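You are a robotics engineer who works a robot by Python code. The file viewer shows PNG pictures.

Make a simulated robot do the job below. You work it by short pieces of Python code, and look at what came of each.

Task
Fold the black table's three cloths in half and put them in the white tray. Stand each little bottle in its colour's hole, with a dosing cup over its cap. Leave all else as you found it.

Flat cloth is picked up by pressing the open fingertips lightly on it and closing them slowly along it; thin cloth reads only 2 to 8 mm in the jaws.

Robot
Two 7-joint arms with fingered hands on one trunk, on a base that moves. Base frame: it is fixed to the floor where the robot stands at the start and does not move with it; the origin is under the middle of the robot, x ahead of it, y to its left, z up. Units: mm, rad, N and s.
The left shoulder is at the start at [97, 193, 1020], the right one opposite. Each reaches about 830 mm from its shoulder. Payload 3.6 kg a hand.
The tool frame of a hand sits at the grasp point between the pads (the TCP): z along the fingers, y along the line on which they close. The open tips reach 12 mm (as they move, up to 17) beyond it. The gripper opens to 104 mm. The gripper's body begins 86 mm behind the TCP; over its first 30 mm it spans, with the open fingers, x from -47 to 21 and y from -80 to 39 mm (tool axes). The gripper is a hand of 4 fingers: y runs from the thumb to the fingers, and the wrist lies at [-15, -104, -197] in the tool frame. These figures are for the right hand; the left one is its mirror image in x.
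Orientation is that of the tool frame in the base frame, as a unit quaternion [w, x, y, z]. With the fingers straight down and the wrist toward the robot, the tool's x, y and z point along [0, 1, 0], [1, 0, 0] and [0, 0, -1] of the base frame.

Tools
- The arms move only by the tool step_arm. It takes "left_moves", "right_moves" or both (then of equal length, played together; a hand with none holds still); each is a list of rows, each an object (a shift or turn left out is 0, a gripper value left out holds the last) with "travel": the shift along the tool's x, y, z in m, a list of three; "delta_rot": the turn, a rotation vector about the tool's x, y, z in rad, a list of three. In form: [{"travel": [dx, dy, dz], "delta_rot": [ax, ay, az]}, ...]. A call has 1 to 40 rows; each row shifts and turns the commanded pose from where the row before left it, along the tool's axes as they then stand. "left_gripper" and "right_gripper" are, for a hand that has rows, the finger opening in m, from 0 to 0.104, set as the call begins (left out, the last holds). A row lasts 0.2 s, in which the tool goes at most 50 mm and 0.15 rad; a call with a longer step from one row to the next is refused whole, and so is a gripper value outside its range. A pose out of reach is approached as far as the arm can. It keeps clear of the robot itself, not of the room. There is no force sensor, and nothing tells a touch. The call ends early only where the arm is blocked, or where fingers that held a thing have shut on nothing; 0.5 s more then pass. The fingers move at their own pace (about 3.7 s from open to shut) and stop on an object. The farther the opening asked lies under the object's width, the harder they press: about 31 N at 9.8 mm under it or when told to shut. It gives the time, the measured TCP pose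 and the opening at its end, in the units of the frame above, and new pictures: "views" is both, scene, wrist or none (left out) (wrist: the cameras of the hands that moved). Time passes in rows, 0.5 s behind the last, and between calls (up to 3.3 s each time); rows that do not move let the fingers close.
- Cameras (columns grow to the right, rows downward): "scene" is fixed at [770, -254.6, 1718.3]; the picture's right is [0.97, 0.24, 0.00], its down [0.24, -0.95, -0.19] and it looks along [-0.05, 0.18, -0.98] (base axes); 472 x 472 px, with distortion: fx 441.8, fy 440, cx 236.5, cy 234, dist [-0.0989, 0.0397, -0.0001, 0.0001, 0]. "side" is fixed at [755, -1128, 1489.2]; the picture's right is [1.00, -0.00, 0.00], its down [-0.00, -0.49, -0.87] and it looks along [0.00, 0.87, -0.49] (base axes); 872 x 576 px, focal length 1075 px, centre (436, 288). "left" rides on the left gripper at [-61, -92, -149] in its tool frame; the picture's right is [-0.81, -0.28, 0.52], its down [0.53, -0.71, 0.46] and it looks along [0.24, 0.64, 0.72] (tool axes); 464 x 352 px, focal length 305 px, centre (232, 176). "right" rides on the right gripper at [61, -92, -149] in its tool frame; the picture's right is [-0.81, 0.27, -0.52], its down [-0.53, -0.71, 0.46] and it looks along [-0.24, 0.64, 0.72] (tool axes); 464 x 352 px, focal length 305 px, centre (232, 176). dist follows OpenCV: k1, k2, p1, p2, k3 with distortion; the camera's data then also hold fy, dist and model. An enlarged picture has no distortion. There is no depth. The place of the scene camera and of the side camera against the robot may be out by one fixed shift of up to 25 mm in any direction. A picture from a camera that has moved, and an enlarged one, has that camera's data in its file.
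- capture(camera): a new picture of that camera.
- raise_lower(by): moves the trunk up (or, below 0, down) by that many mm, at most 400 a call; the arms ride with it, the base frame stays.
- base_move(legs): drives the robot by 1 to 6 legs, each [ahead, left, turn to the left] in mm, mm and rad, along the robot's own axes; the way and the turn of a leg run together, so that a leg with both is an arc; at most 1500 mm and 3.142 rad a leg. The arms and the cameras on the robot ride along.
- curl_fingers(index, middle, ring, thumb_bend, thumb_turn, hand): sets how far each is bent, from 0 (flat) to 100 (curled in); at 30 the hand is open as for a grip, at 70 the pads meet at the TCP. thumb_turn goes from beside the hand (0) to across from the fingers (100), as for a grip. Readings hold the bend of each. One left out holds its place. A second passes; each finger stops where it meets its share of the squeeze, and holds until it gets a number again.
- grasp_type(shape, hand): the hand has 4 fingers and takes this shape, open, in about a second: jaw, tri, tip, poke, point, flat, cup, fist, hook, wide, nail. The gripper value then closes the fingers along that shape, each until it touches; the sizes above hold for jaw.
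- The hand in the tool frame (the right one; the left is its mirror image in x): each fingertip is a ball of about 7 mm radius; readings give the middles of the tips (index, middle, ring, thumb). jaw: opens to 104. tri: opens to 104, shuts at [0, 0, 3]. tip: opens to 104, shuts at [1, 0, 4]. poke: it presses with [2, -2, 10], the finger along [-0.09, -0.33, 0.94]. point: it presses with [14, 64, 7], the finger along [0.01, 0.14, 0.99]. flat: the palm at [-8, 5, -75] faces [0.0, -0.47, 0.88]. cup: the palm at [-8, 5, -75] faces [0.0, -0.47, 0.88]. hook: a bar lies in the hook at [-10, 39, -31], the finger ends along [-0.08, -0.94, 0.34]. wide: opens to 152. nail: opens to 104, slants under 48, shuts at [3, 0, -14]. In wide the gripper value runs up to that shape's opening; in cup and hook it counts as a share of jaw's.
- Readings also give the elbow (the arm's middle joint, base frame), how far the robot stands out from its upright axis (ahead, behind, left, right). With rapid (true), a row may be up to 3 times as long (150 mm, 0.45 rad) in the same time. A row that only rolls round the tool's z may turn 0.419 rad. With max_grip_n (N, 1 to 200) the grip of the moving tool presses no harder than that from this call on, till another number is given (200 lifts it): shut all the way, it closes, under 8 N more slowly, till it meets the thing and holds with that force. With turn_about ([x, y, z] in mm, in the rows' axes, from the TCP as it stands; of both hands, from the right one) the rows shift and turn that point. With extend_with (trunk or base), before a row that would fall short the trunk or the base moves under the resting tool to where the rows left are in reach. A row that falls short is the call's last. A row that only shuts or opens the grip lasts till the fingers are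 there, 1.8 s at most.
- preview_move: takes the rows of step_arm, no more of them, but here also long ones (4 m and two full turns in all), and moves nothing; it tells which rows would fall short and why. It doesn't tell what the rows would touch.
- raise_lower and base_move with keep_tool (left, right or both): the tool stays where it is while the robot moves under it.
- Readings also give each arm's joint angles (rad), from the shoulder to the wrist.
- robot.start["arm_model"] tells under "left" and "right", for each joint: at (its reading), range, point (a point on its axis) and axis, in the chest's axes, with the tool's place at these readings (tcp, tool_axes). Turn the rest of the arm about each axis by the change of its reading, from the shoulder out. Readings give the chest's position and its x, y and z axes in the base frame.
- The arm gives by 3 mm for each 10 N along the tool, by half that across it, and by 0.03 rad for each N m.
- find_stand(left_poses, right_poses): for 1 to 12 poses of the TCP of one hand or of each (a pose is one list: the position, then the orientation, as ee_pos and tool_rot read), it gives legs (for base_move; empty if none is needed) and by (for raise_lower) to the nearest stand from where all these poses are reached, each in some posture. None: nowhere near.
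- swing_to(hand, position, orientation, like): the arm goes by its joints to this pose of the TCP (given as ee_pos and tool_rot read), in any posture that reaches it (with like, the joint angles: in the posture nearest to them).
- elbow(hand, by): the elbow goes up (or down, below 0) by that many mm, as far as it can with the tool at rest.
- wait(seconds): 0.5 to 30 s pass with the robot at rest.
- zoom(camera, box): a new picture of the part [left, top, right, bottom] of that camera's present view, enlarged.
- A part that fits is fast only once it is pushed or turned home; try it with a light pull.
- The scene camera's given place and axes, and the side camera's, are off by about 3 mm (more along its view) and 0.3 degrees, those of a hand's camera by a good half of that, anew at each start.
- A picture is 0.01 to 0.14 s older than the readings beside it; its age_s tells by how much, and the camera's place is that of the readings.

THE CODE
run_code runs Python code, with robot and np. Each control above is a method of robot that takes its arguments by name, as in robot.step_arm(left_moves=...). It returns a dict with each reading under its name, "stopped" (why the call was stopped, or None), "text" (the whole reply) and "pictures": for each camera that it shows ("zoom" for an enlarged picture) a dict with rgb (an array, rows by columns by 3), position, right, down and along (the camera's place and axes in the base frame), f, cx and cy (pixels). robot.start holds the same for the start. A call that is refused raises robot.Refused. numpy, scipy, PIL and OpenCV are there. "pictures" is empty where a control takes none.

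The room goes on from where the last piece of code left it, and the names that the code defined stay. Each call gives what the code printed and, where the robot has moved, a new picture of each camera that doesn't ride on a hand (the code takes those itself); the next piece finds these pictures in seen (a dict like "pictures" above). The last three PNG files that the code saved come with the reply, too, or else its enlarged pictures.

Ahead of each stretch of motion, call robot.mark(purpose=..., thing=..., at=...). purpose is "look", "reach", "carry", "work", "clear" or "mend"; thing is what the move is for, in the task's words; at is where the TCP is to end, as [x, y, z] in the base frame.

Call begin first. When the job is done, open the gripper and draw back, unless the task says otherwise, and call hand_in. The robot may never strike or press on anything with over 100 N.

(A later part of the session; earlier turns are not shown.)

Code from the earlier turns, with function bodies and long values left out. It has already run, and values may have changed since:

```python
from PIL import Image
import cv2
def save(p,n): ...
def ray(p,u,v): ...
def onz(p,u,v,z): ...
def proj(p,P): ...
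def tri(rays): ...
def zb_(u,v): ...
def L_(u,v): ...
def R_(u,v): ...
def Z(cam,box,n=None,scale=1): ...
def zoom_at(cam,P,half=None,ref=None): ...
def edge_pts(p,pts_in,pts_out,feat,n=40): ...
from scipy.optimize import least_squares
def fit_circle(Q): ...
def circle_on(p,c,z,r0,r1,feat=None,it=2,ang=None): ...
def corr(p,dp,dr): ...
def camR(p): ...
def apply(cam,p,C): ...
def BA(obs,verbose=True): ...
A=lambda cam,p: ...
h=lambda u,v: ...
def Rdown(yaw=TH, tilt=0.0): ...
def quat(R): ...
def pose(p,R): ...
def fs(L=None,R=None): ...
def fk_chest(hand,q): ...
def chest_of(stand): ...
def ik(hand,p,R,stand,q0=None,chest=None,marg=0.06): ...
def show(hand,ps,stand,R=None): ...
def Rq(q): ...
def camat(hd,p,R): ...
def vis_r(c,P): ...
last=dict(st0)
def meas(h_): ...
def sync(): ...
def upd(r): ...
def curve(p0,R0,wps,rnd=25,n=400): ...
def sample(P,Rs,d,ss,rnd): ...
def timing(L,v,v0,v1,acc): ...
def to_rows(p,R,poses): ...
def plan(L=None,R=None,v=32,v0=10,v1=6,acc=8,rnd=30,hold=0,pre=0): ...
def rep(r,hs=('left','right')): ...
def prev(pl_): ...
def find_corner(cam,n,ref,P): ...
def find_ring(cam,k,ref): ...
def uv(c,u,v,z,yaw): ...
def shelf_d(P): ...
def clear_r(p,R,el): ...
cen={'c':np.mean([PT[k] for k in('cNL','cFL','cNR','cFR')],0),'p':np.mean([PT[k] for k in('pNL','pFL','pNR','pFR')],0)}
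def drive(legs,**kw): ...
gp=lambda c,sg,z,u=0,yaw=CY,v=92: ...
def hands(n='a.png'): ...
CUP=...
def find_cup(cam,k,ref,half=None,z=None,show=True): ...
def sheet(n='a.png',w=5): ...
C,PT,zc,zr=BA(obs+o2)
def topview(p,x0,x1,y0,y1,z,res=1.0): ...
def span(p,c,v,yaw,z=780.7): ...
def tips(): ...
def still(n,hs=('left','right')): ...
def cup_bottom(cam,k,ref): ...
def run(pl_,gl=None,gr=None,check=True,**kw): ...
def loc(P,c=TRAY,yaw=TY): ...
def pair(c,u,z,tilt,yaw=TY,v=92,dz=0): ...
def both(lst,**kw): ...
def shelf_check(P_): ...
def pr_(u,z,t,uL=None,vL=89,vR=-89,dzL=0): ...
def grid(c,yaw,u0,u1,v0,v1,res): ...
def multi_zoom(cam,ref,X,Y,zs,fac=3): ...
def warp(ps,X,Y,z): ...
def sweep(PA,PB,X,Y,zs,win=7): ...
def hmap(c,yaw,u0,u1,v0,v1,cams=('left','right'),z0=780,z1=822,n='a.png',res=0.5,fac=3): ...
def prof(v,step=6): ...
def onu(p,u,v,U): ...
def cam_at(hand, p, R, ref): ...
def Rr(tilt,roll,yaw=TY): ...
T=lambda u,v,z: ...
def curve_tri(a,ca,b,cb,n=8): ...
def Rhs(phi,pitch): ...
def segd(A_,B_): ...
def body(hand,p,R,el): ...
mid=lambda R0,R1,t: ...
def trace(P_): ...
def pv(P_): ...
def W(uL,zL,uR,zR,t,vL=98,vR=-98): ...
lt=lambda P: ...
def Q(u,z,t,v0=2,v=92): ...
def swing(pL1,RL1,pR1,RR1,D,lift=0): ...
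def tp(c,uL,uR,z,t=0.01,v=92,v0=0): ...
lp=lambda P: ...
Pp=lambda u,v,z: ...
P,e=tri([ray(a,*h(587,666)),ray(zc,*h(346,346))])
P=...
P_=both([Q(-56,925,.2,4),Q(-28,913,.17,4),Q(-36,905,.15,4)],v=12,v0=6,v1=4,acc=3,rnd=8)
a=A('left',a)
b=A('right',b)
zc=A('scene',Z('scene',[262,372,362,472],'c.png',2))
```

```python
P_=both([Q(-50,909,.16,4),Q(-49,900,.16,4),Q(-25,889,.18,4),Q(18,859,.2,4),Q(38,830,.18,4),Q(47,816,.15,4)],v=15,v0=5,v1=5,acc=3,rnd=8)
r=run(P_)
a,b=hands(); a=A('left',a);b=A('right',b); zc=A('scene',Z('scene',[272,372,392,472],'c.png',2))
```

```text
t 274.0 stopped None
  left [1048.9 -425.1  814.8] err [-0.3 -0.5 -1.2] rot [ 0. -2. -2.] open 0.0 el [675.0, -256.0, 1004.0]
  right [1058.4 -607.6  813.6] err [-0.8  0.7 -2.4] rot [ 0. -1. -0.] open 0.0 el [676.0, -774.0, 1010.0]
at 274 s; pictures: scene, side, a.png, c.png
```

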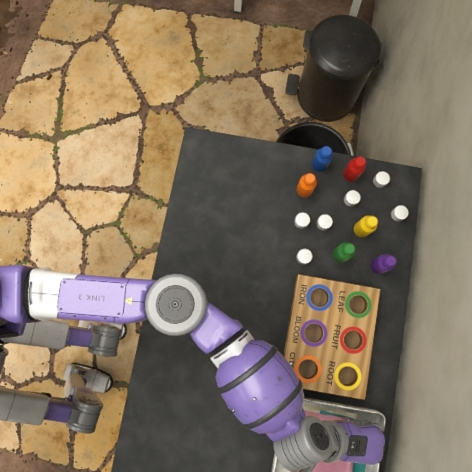

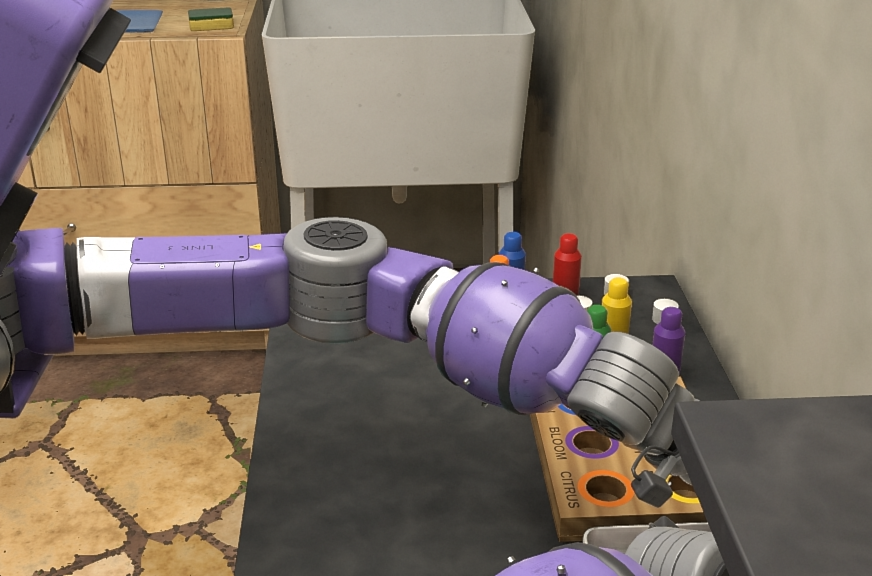

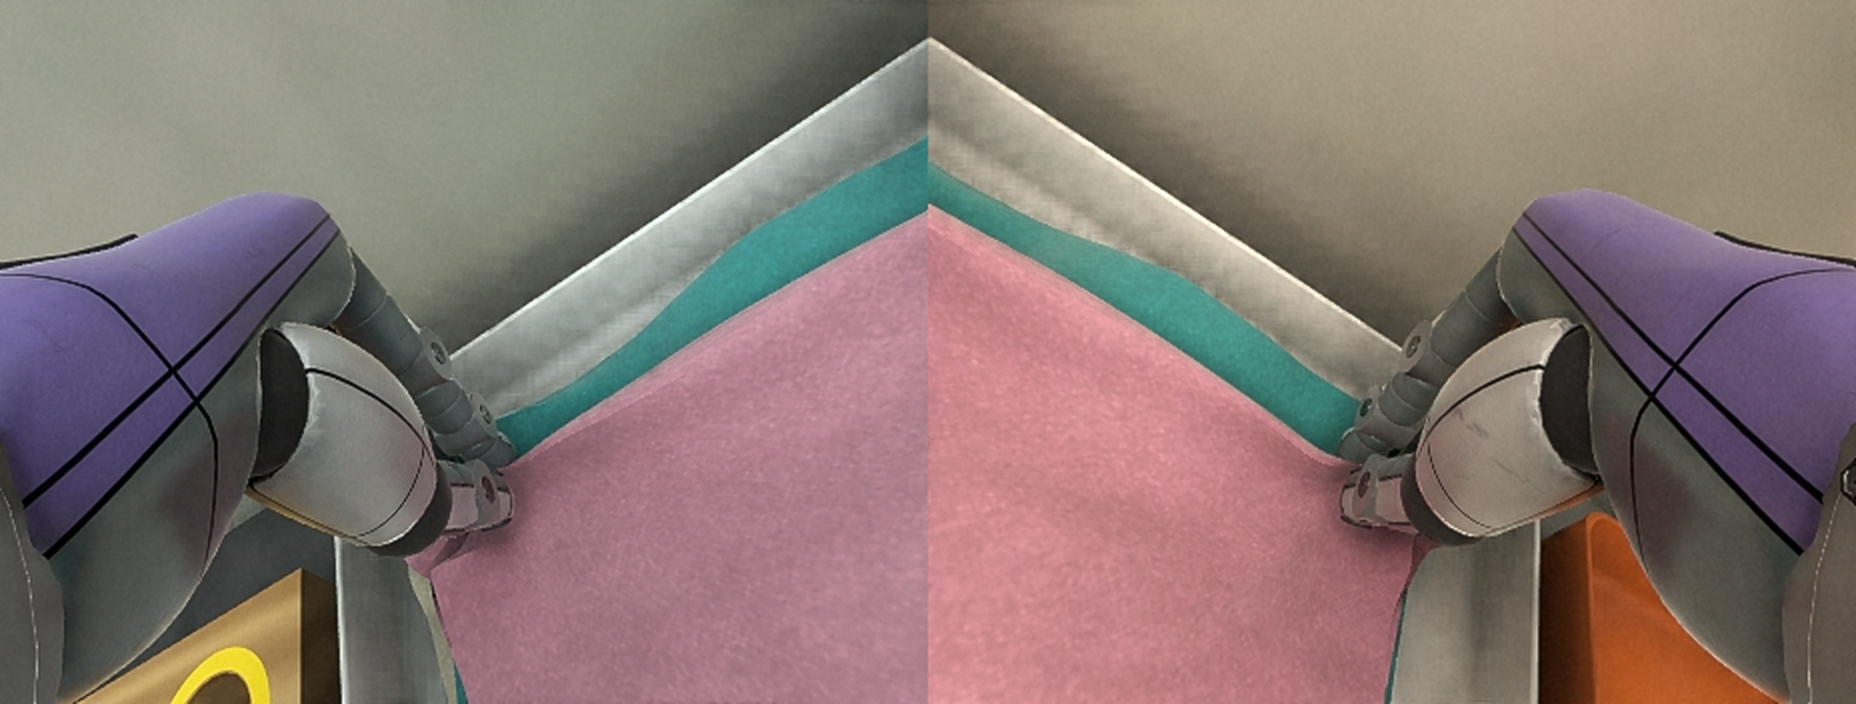

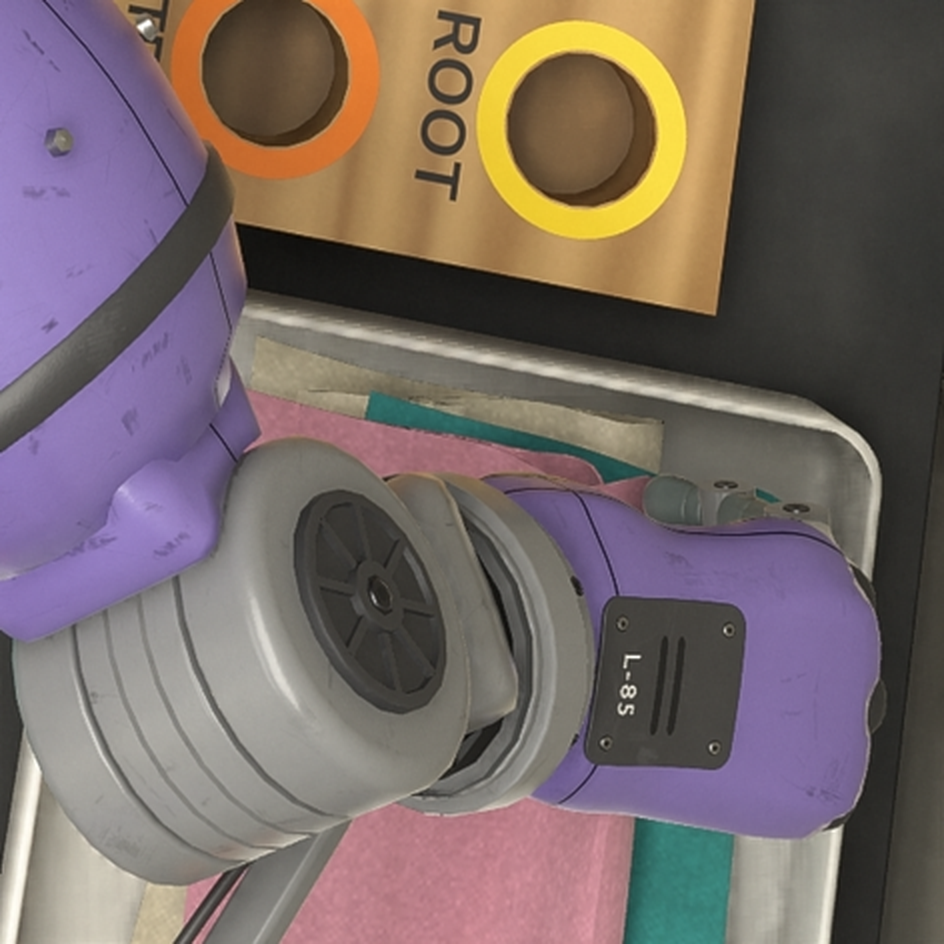

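```python
robot.mark(purpose='clear',thing='pink cloth',at=[float(x) for x in T(-120,20,900)])
P_=both([Q(55,824,.15,4),Q(52,855,.16,4),Q(0,882,.18,8),Q(-125,900,.2,25)],v=32,v0=5,v1=10,acc=6,rnd=25,pre=2)
r=run(P_,gl=28,gr=28)
a,b=hands(); a=A('left',a);b=A('right',b); zc=A('scene',Z('scene',[272,372,392,472],'c.png',2))
```

```text
t 278.3 stopped None
  left [ 876.1 -412.8  899.1] err [-0.3  0.1 -0.9] rot [-4.  0.  1.] open 26.6 el [622.0, -139.0, 1051.0]
  right [ 885.6 -596.2  898.1] err [-0.7  0.5 -1.9] rot [ 2.  3. -4.] open 28.5 el [627.0, -883.0, 1063.0]
at 278 s; pictures: scene, side, a.png, c.png
```

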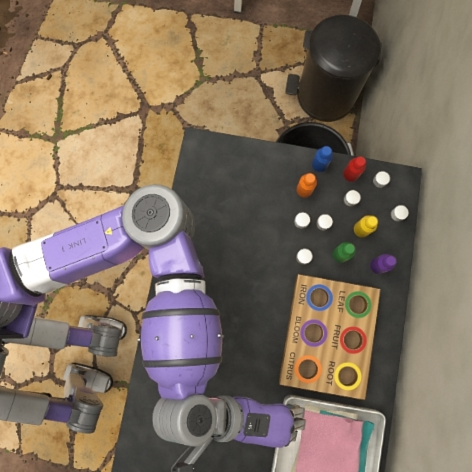

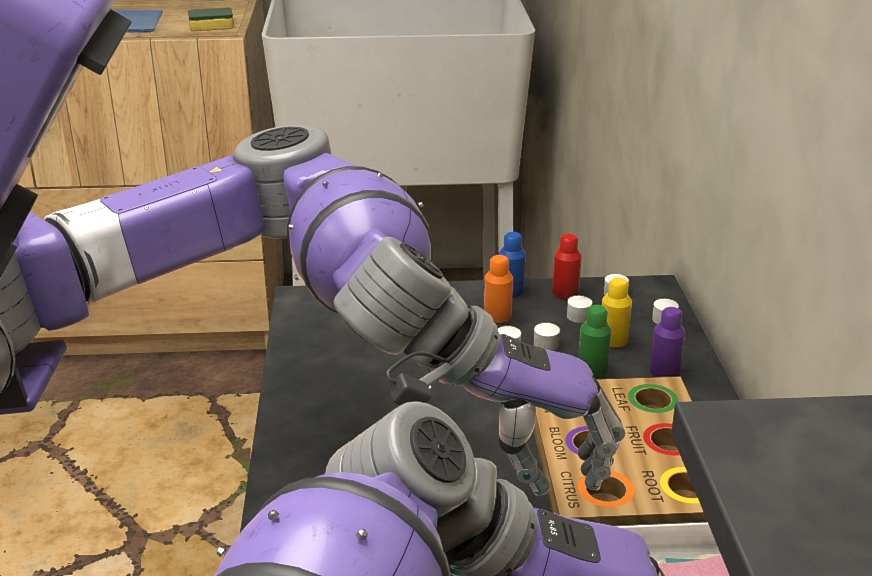

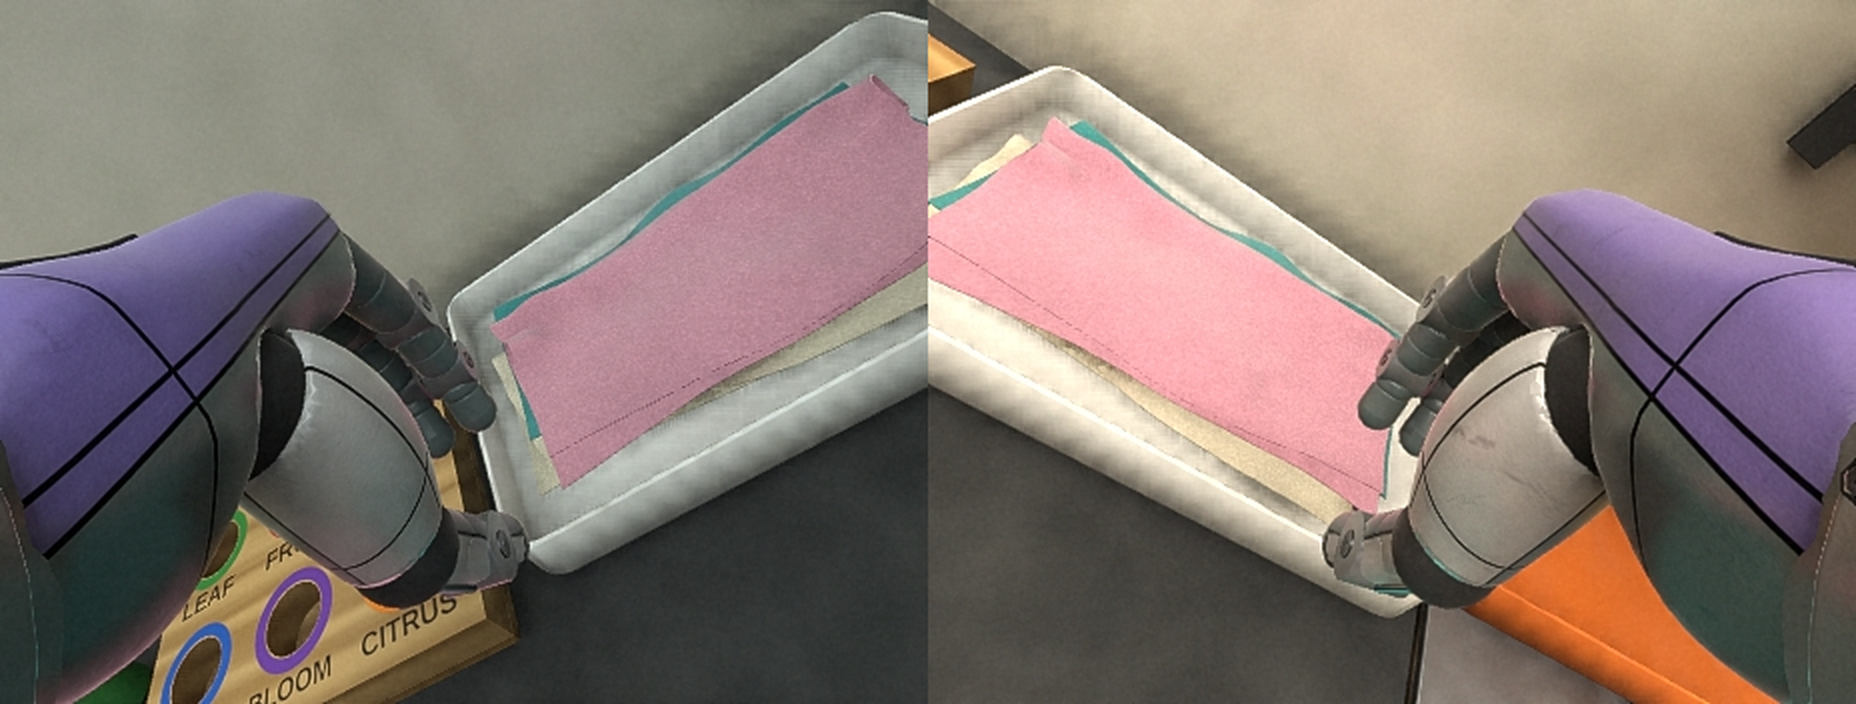

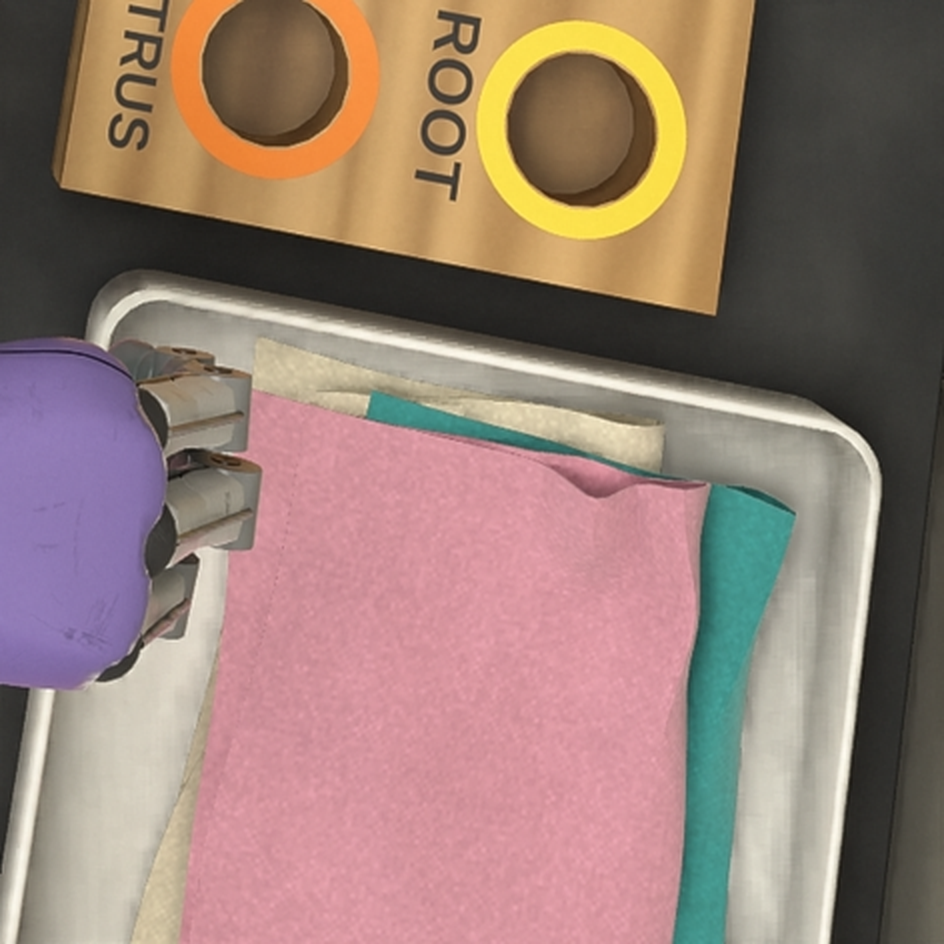

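```python
print([loc(onz(a,*h(*x),789)).round(0).tolist() for x in [(563,488),(553,455)]],[loc(onz(b,*h(x-928,y),789)).round(0).tolist() for x,y in [(1372,515),(1380,492)]])
print({k:np.round(v,1).tolist() for k,v in PT.items()}); print(CUP)
ZS=A('side',Z('side',[470,222,720,387],'a.png')); ZC=A('scene',Z('scene',[282,140,422,280],'b.png',2))
```

```text
[[-62.0, 125.0], [-41.0, 124.0]] [[-55.0, -118.0], [-39.0, -119.0]]
{'cFL': [825.9, 126.9, 780.8], 'cFR': [835.6, -122.5, 780.6], 'cNL': [573.4, 119.6, 780.4], 'cNR': [583.4, -129.3, 781.2], 'k_A': [855.2, -21.6, 801.3], 'k_B': [902.5, -14.4, 801.5], 'k_C': [876.1, -96.9, 801.3], 'k_D': [950.3, 52.0, 801.5], 'k_E': [1010.8, 118.3, 780.8], 'k_F': [1051.6, 37.8, 820.3], 'pFL': [841.2, -150.5, 780.7], 'pFR': [850.9, -399.9, 780.5], 'pNL': [589.1, -157.6, 780.4], 'pNR': [598.8, -406.7, 780.6], 'r_blue': [921.9, -174.6, 810.0], 'r_green': [1001.8, -170.2, 810.0], 'r_purple': [925.9, -246.4, 810.0], 'r_red': [1005.8, -242.0, 810.0], 'r_yellow': [1009.7, -313.7, 810.0], 'tFL': [856.6, -428.0, 781.2], 'tNL': [604.5, -434.8, 780.5]}
{'A': [855.7, -22, 801.2], 'B': [903, -14.5, 801.2], 'C': [876.3, -97, 801.2], 'D': [950.6, 51.7, 801.2], 'E': [1006, 109.4, 801.2], 'F': [1058.5, 44.4, 801.2]}
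at 278 s; pictures: a.png, b.png
```

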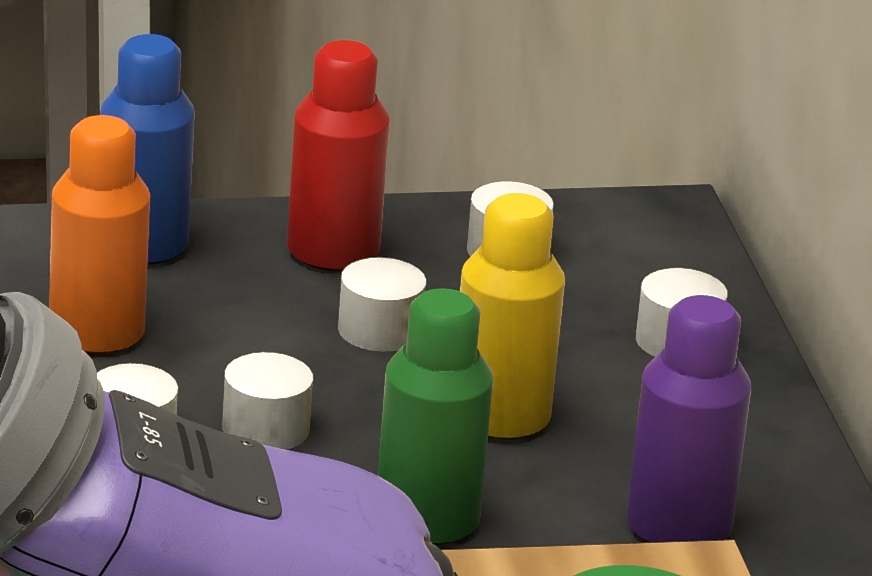

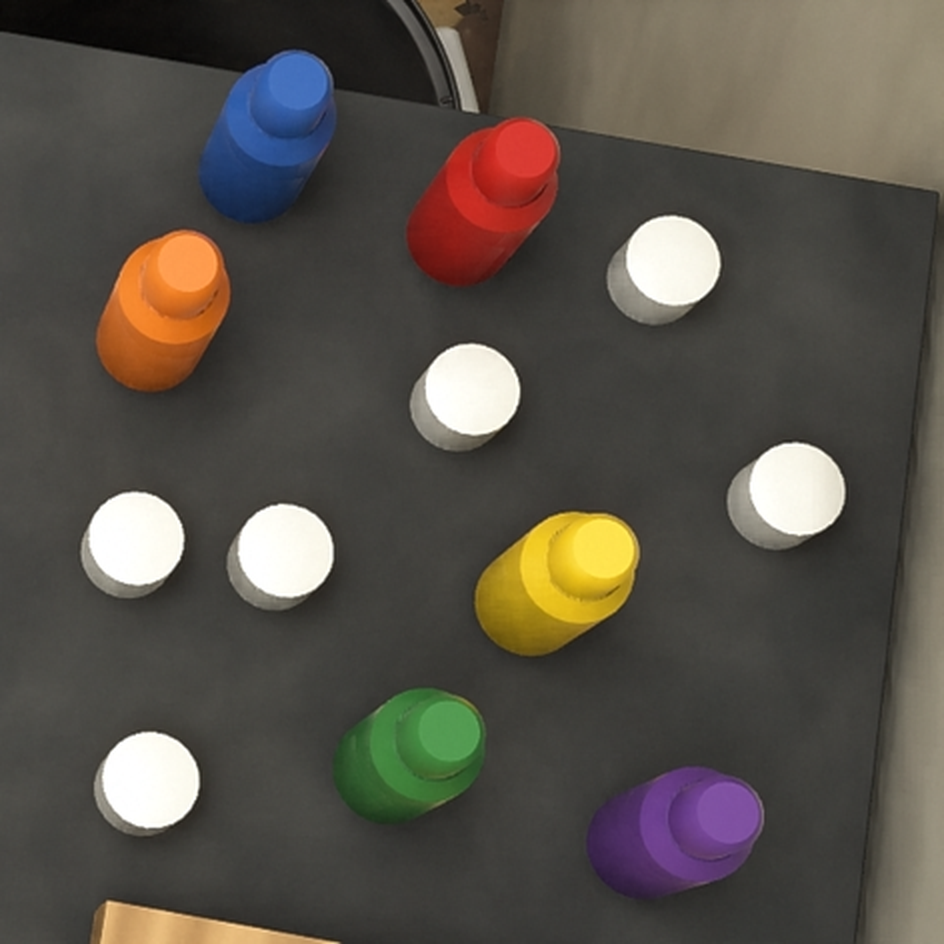

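```python
from scipy.spatial import ConvexHull
B0={'blue':(868.6,113.8),'red':(939.3,107.6),'orange':(847,48.8),'yellow':(984.5,-8.9),'green':(951.3,-72.8),'purple':(1034.6,-77.8)}
ZT=779.6
th=np.linspace(0,2*np.pi,90,endpoint=False); U3=np.stack([np.cos(th),np.sin(th),0*th],1)
def hull(p,c,prof):
    Q_=np.vstack([proj(p,np.array([c[0],c[1],ZT+z])+U3*r) for r,z in prof]); H=ConvexHull(Q_); return H.equations
def sdist(p,c,s,E):
    rb,hb,rs,hs,rc,ht=s
    d=[]
    for prof in ([(rb-1,0.8),(rb,2.5),(rb,hb),(rs,hs)],[(rc,hs),(rc,ht-2.5),(rc-2,ht)]):
        q=hull(p,c,prof); d.append((E@q[:,:2].T+q[:,2]).max(1))
    return np.minimum(*d)
def colour_edges(p,c):
    im=cv2.GaussianBlur(p['rgb'],(0,0),0.8); hsv=cv2.cvtColor(im,cv2.COLOR_RGB2HSV).astype(int)
    u,v=proj(p,np.array([c[0],c[1],ZT+72])).astype(int); h0=hsv[v,u,0]; dh=np.abs((hsv[...,0]-h0+90)%180-90)
    m=((dh<7)&(hsv[...,1]>0.62*hsv[v,u,1])).astype(np.uint8)
    n,lab=cv2.connectedComponents(m); m=(lab==lab[v,u]).astype(np.uint8)
    cs=max(cv2.findContours(m,cv2.RETR_EXTERNAL,cv2.CHAIN_APPROX_NONE)[0],key=len)[:,0].astype(float)
    return cs[::3]
ref={'scene':A('scene',robot.capture(camera='scene')['pictures']['scene']),'side':A('side',robot.capture(camera='side')['pictures']['side'])}
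OB={}
for k,c in B0.items():
    for cam in ref:
        p=A(cam,zoom_at(cam,np.array([*c,ZT+45]),ref=ref[cam],half=40 if cam=='scene' else 75)); OB[k,cam]=(p,colour_edges(p,c))
def resid(x):
    o=[]
    for i,k in enumerate(B0):
        for cam in ref:
            p,E=OB[k,cam]; sc=np.linalg.norm(np.array([*B0[k],820])-p['position'])/p['f']; o.append(sdist(p,x[6+2*i:8+2*i],x[:6],E)*sc)
    return np.concatenate(o)
x0=np.r_[17,56,11.5,65,10.5,85,np.array(list(B0.values())).ravel()]
s=least_squares(resid,x0,loss='cauchy',f_scale=0.3,diff_step=1e-4,max_nfev=25)
print(s.x[:6].round(2),np.median(abs(s.fun)))
BOT={k:s.x[6+2*i:8+2*i] for i,k in enumerate(B0)}
for k in B0: print(k,BOT[k].round(1),(BOT[k]-B0[k]).round(1),[round(float(np.median(abs(sdist(OB[k,cam][0],BOT[k],s.x[:6],OB[k,cam][1])))),2) for cam in ref])
tl=[]
for cam in ref:
    row=[]
    for k in B0:
        p,E=OB[k,cam]; im=p['rgb'].copy(); d=sdist(p,BOT[k],s.x[:6],E)
        for e,dd in zip(E,d): cv2.circle(im,(int(e[0]),int(e[1])),1,(255,255,255) if abs(dd)<2 else (0,255,255),-1)
        H,W_=im.shape[:2]; row.append(cv2.resize(im[:,W_//2-H//2:W_//2+H//2],(310,310)))
    tl.append(np.hstack(row))
Image.fromarray(np.vstack(tl)).save('a.png')
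```

```text
[17.2 58.5 12.4 65.5 11.1 84.9] 0.2766263647512197
blue [867.6 114.6] [-1.   0.8] [0.6, 4.25]
red [939.5 109.6] [0.2 2. ] [0.62, 0.74]
orange [847.   49.8] [-0.  1.] [1.45, 0.91]
yellow [985.3  -7.7] [0.8 1.2] [1.27, 1.21]
green [951.1 -72.5] [-0.2  0.3] [0.63, 1.22]
purple [1034.7  -77.2] [0.1 0.6] [0.75, 1.26]
at 278 s; pictures: a.png
```

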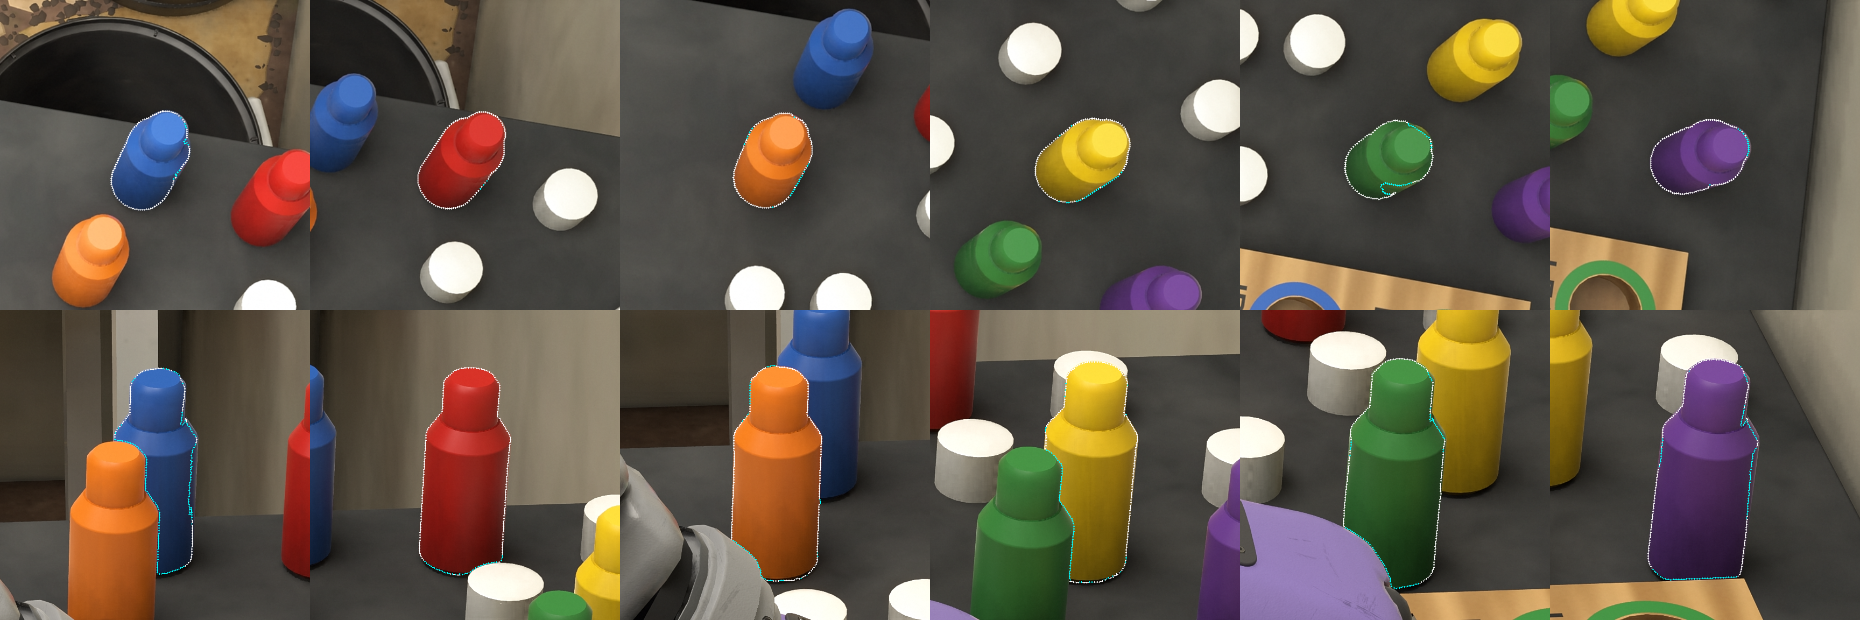

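```python
CP={}
for k,c in CUP.items():
    P=np.array([c[0],c[1],801.4]); pa=A('scene',zoom_at('scene',P,ref=ref['scene'],half=39))
    g=cv2.GaussianBlur(pa['rgb'].astype(np.float32).min(2),(0,0),0.8); u,v=proj(pa,P); top=g[int(v),int(u)]
    cc,r_,res,E=circle_on(pa,P,801.4,11.5,17.5,feat=np.clip(g,top-45,top-5),it=3); CP[k]=cc[:2]; print(k,cc.round(1),round(r_,2),round(res,2))
RG_={k:PT.get('r_'+k,np.array([929.9,-318.2,810])) for k in B0}; HOLE={}
for k,c in RG_.items():
    pa=A('scene',zoom_at('scene',np.array(c),ref=ref['scene'],half=39))
    cc,r_,res,E=circle_on(pa,c,810,23.5,30.5,it=3); c2,r2,res2,E=circle_on(pa,cc,810,16,22.5,it=3); print(k,cc.round(1),round(r_,2),round(res,2),'inner',c2.round(1),round(r2,2),round(res2,2),(cc-c).round(1)); HOLE[k]=np.array(c[:2])
Z('scene',[295,275,375,355],'b.png',2); Z('side',[480,310,580,376],'c.png')
```

```text
A [855.1 -21.7 801.4] 14.81 0.03
B [902.5 -14.4 801.4] 14.85 0.04
C [876.  -96.9 801.4] 14.82 0.03
D [950.3  52.1 801.4] 14.83 0.05
E [1005.6  110.   801.4] 14.86 0.05
F [1057.4   44.1  801.4] 14.84 0.04
blue [ 921.9 -174.6  810. ] 27.0 0.03 inner [ 921.9 -174.5  810. ] 19.08 0.06 [-0.  0. -0.]
red [1005.8 -242.1  810. ] 27.03 0.02 inner [1005.8 -242.   810. ] 19.05 0.05 [-0. -0. -0.]
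orange [ 929.9 -318.1  810. ] 27.03 0.04 inner [ 929.9 -318.2  810. ] 19.06 0.05 [-0.   0.1  0. ]
yellow [1009.7 -313.7  810. ] 27.01 0.04 inner [1009.7 -313.8  810. ] 19.19 0.11 [ 0. -0.  0.]
green [1001.8 -170.1  810. ] 27.01 0.02 inner [1001.7 -170.1  810. ] 19.01 0.06 [-0.   0.1 -0. ]
purple [ 925.9 -246.5  810. ] 27.04 0.02 inner [ 925.9 -246.4  810. ] 19.06 0.05 [ 0.  -0.1 -0. ]
at 278 s; pictures: b.png, c.png
```

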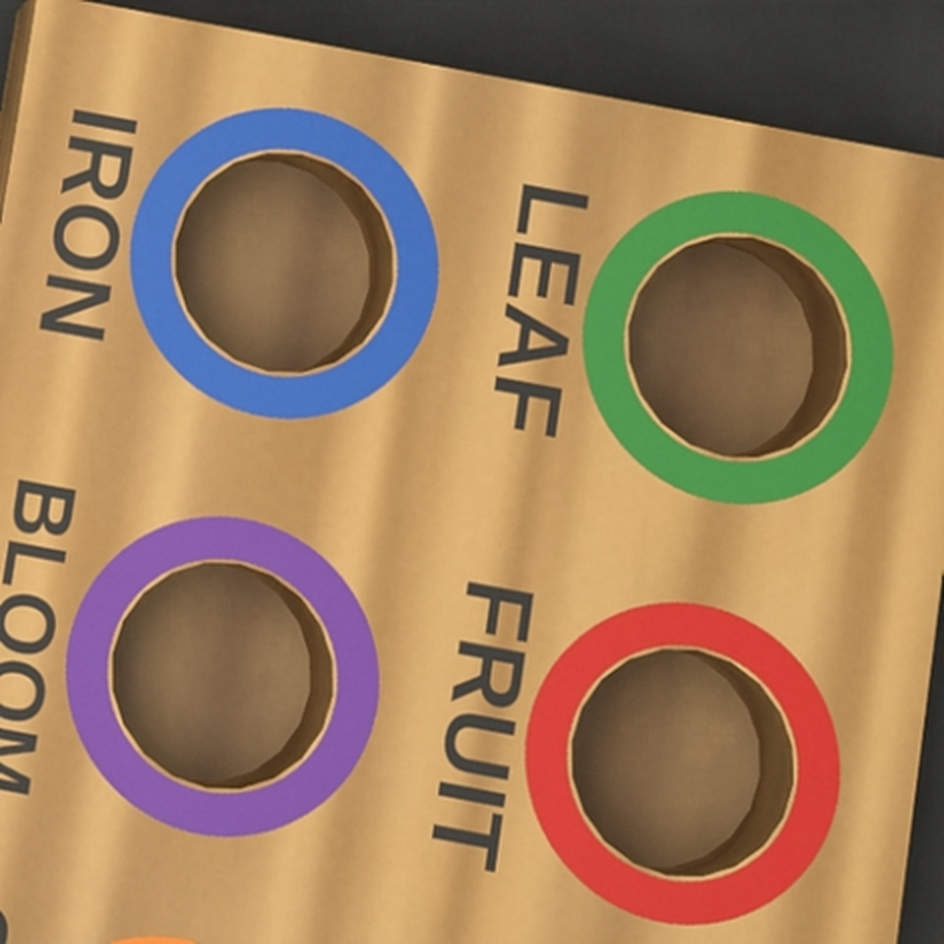

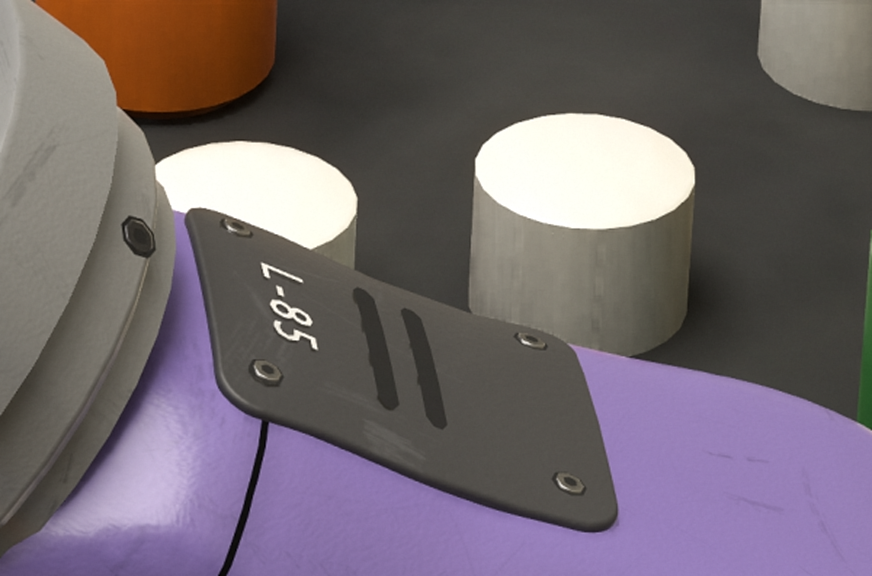

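```python
def hand_pts(op):
    yt=op/2+7.5; ch=[[(-6.5,yt,4,7.5),(-6.5,yt+7,-10,9),(-6.5,yt+9,-32,10),(-8,35,-80,12)],[(11,yt,4,7.5),(11,yt+13,-8,9),(11,yt+22,-30,10),(12,35,-80,12)],[(28,yt,0,7.5),(29,yt+11,-10,9),(31,yt+18,-30,10),(35,32,-80,12)],[(0,-yt,3,7.5),(0,-yt-8,-15,9),(0,-yt-10,-50,14),(0,-45,-90,20)],[(-61,-92,-149,28),(15,-104,-197,55)]]
    return np.vstack([np.linspace(c[i],c[i+1],5) for c in np.array(ch[:4]) for i in range(3)]+[np.array(ch[4])])
def cyl_d(P,c,r,z0,z1):
    dr=np.linalg.norm(P[:,:2]-c,axis=1)-r; dz=np.maximum(P[:,2]-z1,z0-P[:,2]); return np.where((dr>0)&(dz>0),np.hypot(dr,dz),np.maximum(dr,dz))
wall_d=lambda P:(1095+(163-P[:,1])*37/653-P[:,0])*0.998
def clearance(p,R,op,obs):
    H=hand_pts(op); P=H[:,:3]@R.T+p; d=[(wall_d(P)-H[:,3]).min()]
    for c,r,z0,z1 in obs: d.append((cyl_d(P,c,r,z0,z1)-H[:,3]).min())
    return min(d)
bobs=lambda c,z=ZT:[(c,17.3,z,z+60),(c,14,z,z+64),(c,11.2,z,z+85)]
cobs=lambda c,z=ZT:[(c,15,z,z+22)]
OFF=np.array([2.3,0.7,0])
tcp_for=lambda c,z,R:np.array([c[0],c[1],z])-R@OFF
ST=np.array([325,-290,0.005]); q0=np.array(last['left_joint angles'])
order=['orange','purple','green','yellow','red','blue']
left=list(order); done=[]
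for k in order:
    left.remove(k)
    o1=sum([bobs(BOT[j]) for j in left],[])+sum([cobs(c) for c in CP.values()],[]); o2=sum([bobs(HOLE[j],786) for j in done],[])
    for nm,c,z,o in (('pick',BOT[k],831.6,o1),('put ',HOLE[k],838,o2)):
        row=[]
        for yaw in (0.2,0,-0.2,-0.4,-0.6,-0.8):
            R=Rdown(yaw,0); p=tcp_for(c,z,R); q,e,el=ik('left',p,R,ST,q0,marg=0.1); q2,e2,_=ik('left',p+[0,0,105],R,ST,q,marg=0.1)
            row.append('%4.0f%s'%(clearance(p,R,46,o),' ' if max(e,e2)<1 else '!'))
        print(k.ljust(7),nm,*row,q.round(1))
    done.append(k)
```

```text
orange  pick    7    15    23    31    35    32  [ 2.1  1.4 -1.4  1.8  1.9 -1.  -0.5]
orange  put   132   130   128   126   127   129  [ 2.2  0.4 -1.4  1.6  1.3 -1.1  0.4]
purple  pick   14    12    10     8     8    11  [ 2.   0.6 -1.1  1.   1.6 -1.2 -0.5]
purple  put    47    43    37    30    22    16  [ 2.1  0.6 -1.4  1.7  1.4 -1.1  0.3]
green   pick    4    13    21    28    35    33  [ 2.   0.9 -1.2  1.5  1.6 -1.1 -0.3]
green   put    50    50    48    46    46    49  [ 2.1  0.6 -1.2  1.3  1.5 -1.1 -0.2]
yellow  pick   39    38    38    37    33    30  [ 2.   0.9 -1.1  1.2  1.7 -1.2 -0.6]
yellow  put    17    15    17    21    27    34  [ 2.1  0.3 -1.3  1.1  1.4 -1.1  0. ]
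red     pick   12     9     8    11    16    22  [ 1.9  1.1 -1.   1.1  1.8 -1.3 -0.8]
red     put    17    15    17    21    22    16  [ 2.1  0.4 -1.3  1.2  1.4 -1.1 -0.1]
blue    pick   62    58    56    55    52    50  [ 2.   1.4 -1.3  1.5  2.  -1.2 -0.8]
blue    put    13     7     7     4     4     9  [ 2.1  0.8 -1.4  1.7  1.5 -1.1  0.1]
at 278 s; pictures: none, as the robot has not moved
```

```python
s=robot.capture(camera='scene')['pictures']['scene']; d=robot.capture(camera='side')['pictures']['side']
Image.fromarray(s['rgb']).resize((944,944),Image.LANCZOS).save('a.png')
Image.fromarray(d['rgb']).resize((1744,1152),Image.LANCZOS).save('b.png')
z=zoom_at('scene',[950,-100,800],half=130,ref=ref['scene'])
Image.fromarray(z['rgb']).resize((1200,1200),Image.LANCZOS).save('c.png')
print(last['text'][:1800])
```

```text
clock: 278.3
left_ee_pos: [876.1, -412.8, 899.1]
left_tool_rot: [0.07, 0.684, 0.723, 0.071]
left_opening: 26.6
left_shape: jaw
left_bend: [59.0, 59.0, 59.0, 60.0, 100.0]
left_fingertips: [[-6.0, 20.9, 4.8], [11.3, 20.9, 3.5], [28.2, 22.1, -0.2], [0.2, -22.0, 3.5]]
left_joint angles: [2.328, 0.712, -1.541, 1.983, 0.869, -1.428, 1.365]
left_elbow: [622.0, -139.0, 1051.0]
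right_ee_pos: [885.6, -596.2, 898.1]
right_tool_rot: [0.067, 0.686, 0.721, 0.072]
right_opening: 28.5
right_shape: jaw
right_bend: [59.0, 59.0, 60.0, 59.0, 100.0]
right_fingertips: [[5.8, 21.5, 4.2], [-11.0, 20.7, 4.6], [-27.4, 21.2, 0.3], [-0.2, -22.0, 2.6]]
right_joint angles: [2.382, 0.691, -1.616, 1.937, -2.232, 1.302, -1.834]
right_elbow: [627.0, -883.0, 1063.0]
left joints allow a turn about the tool's z of: [3.665, -2.094]
right joints allow a turn about the tool's z of: [5.061, -0.698]
trunk travel left (down, up): [-249.0, 288.0]
robot x, y, heading: [271.2, -512.5, 0.005]
stands out: [660.0, 290.0, 440.0, 430.0]
chest position: [353.8, -514.4, 1032.9]
chest axes: [[0.8003, 0.0027, -0.5996], [-0.0034, 1.0, -0.0001], [0.5996, 0.0021, 0.8003]]
at 278 s; pictures: a.png, b.png, c.png
```

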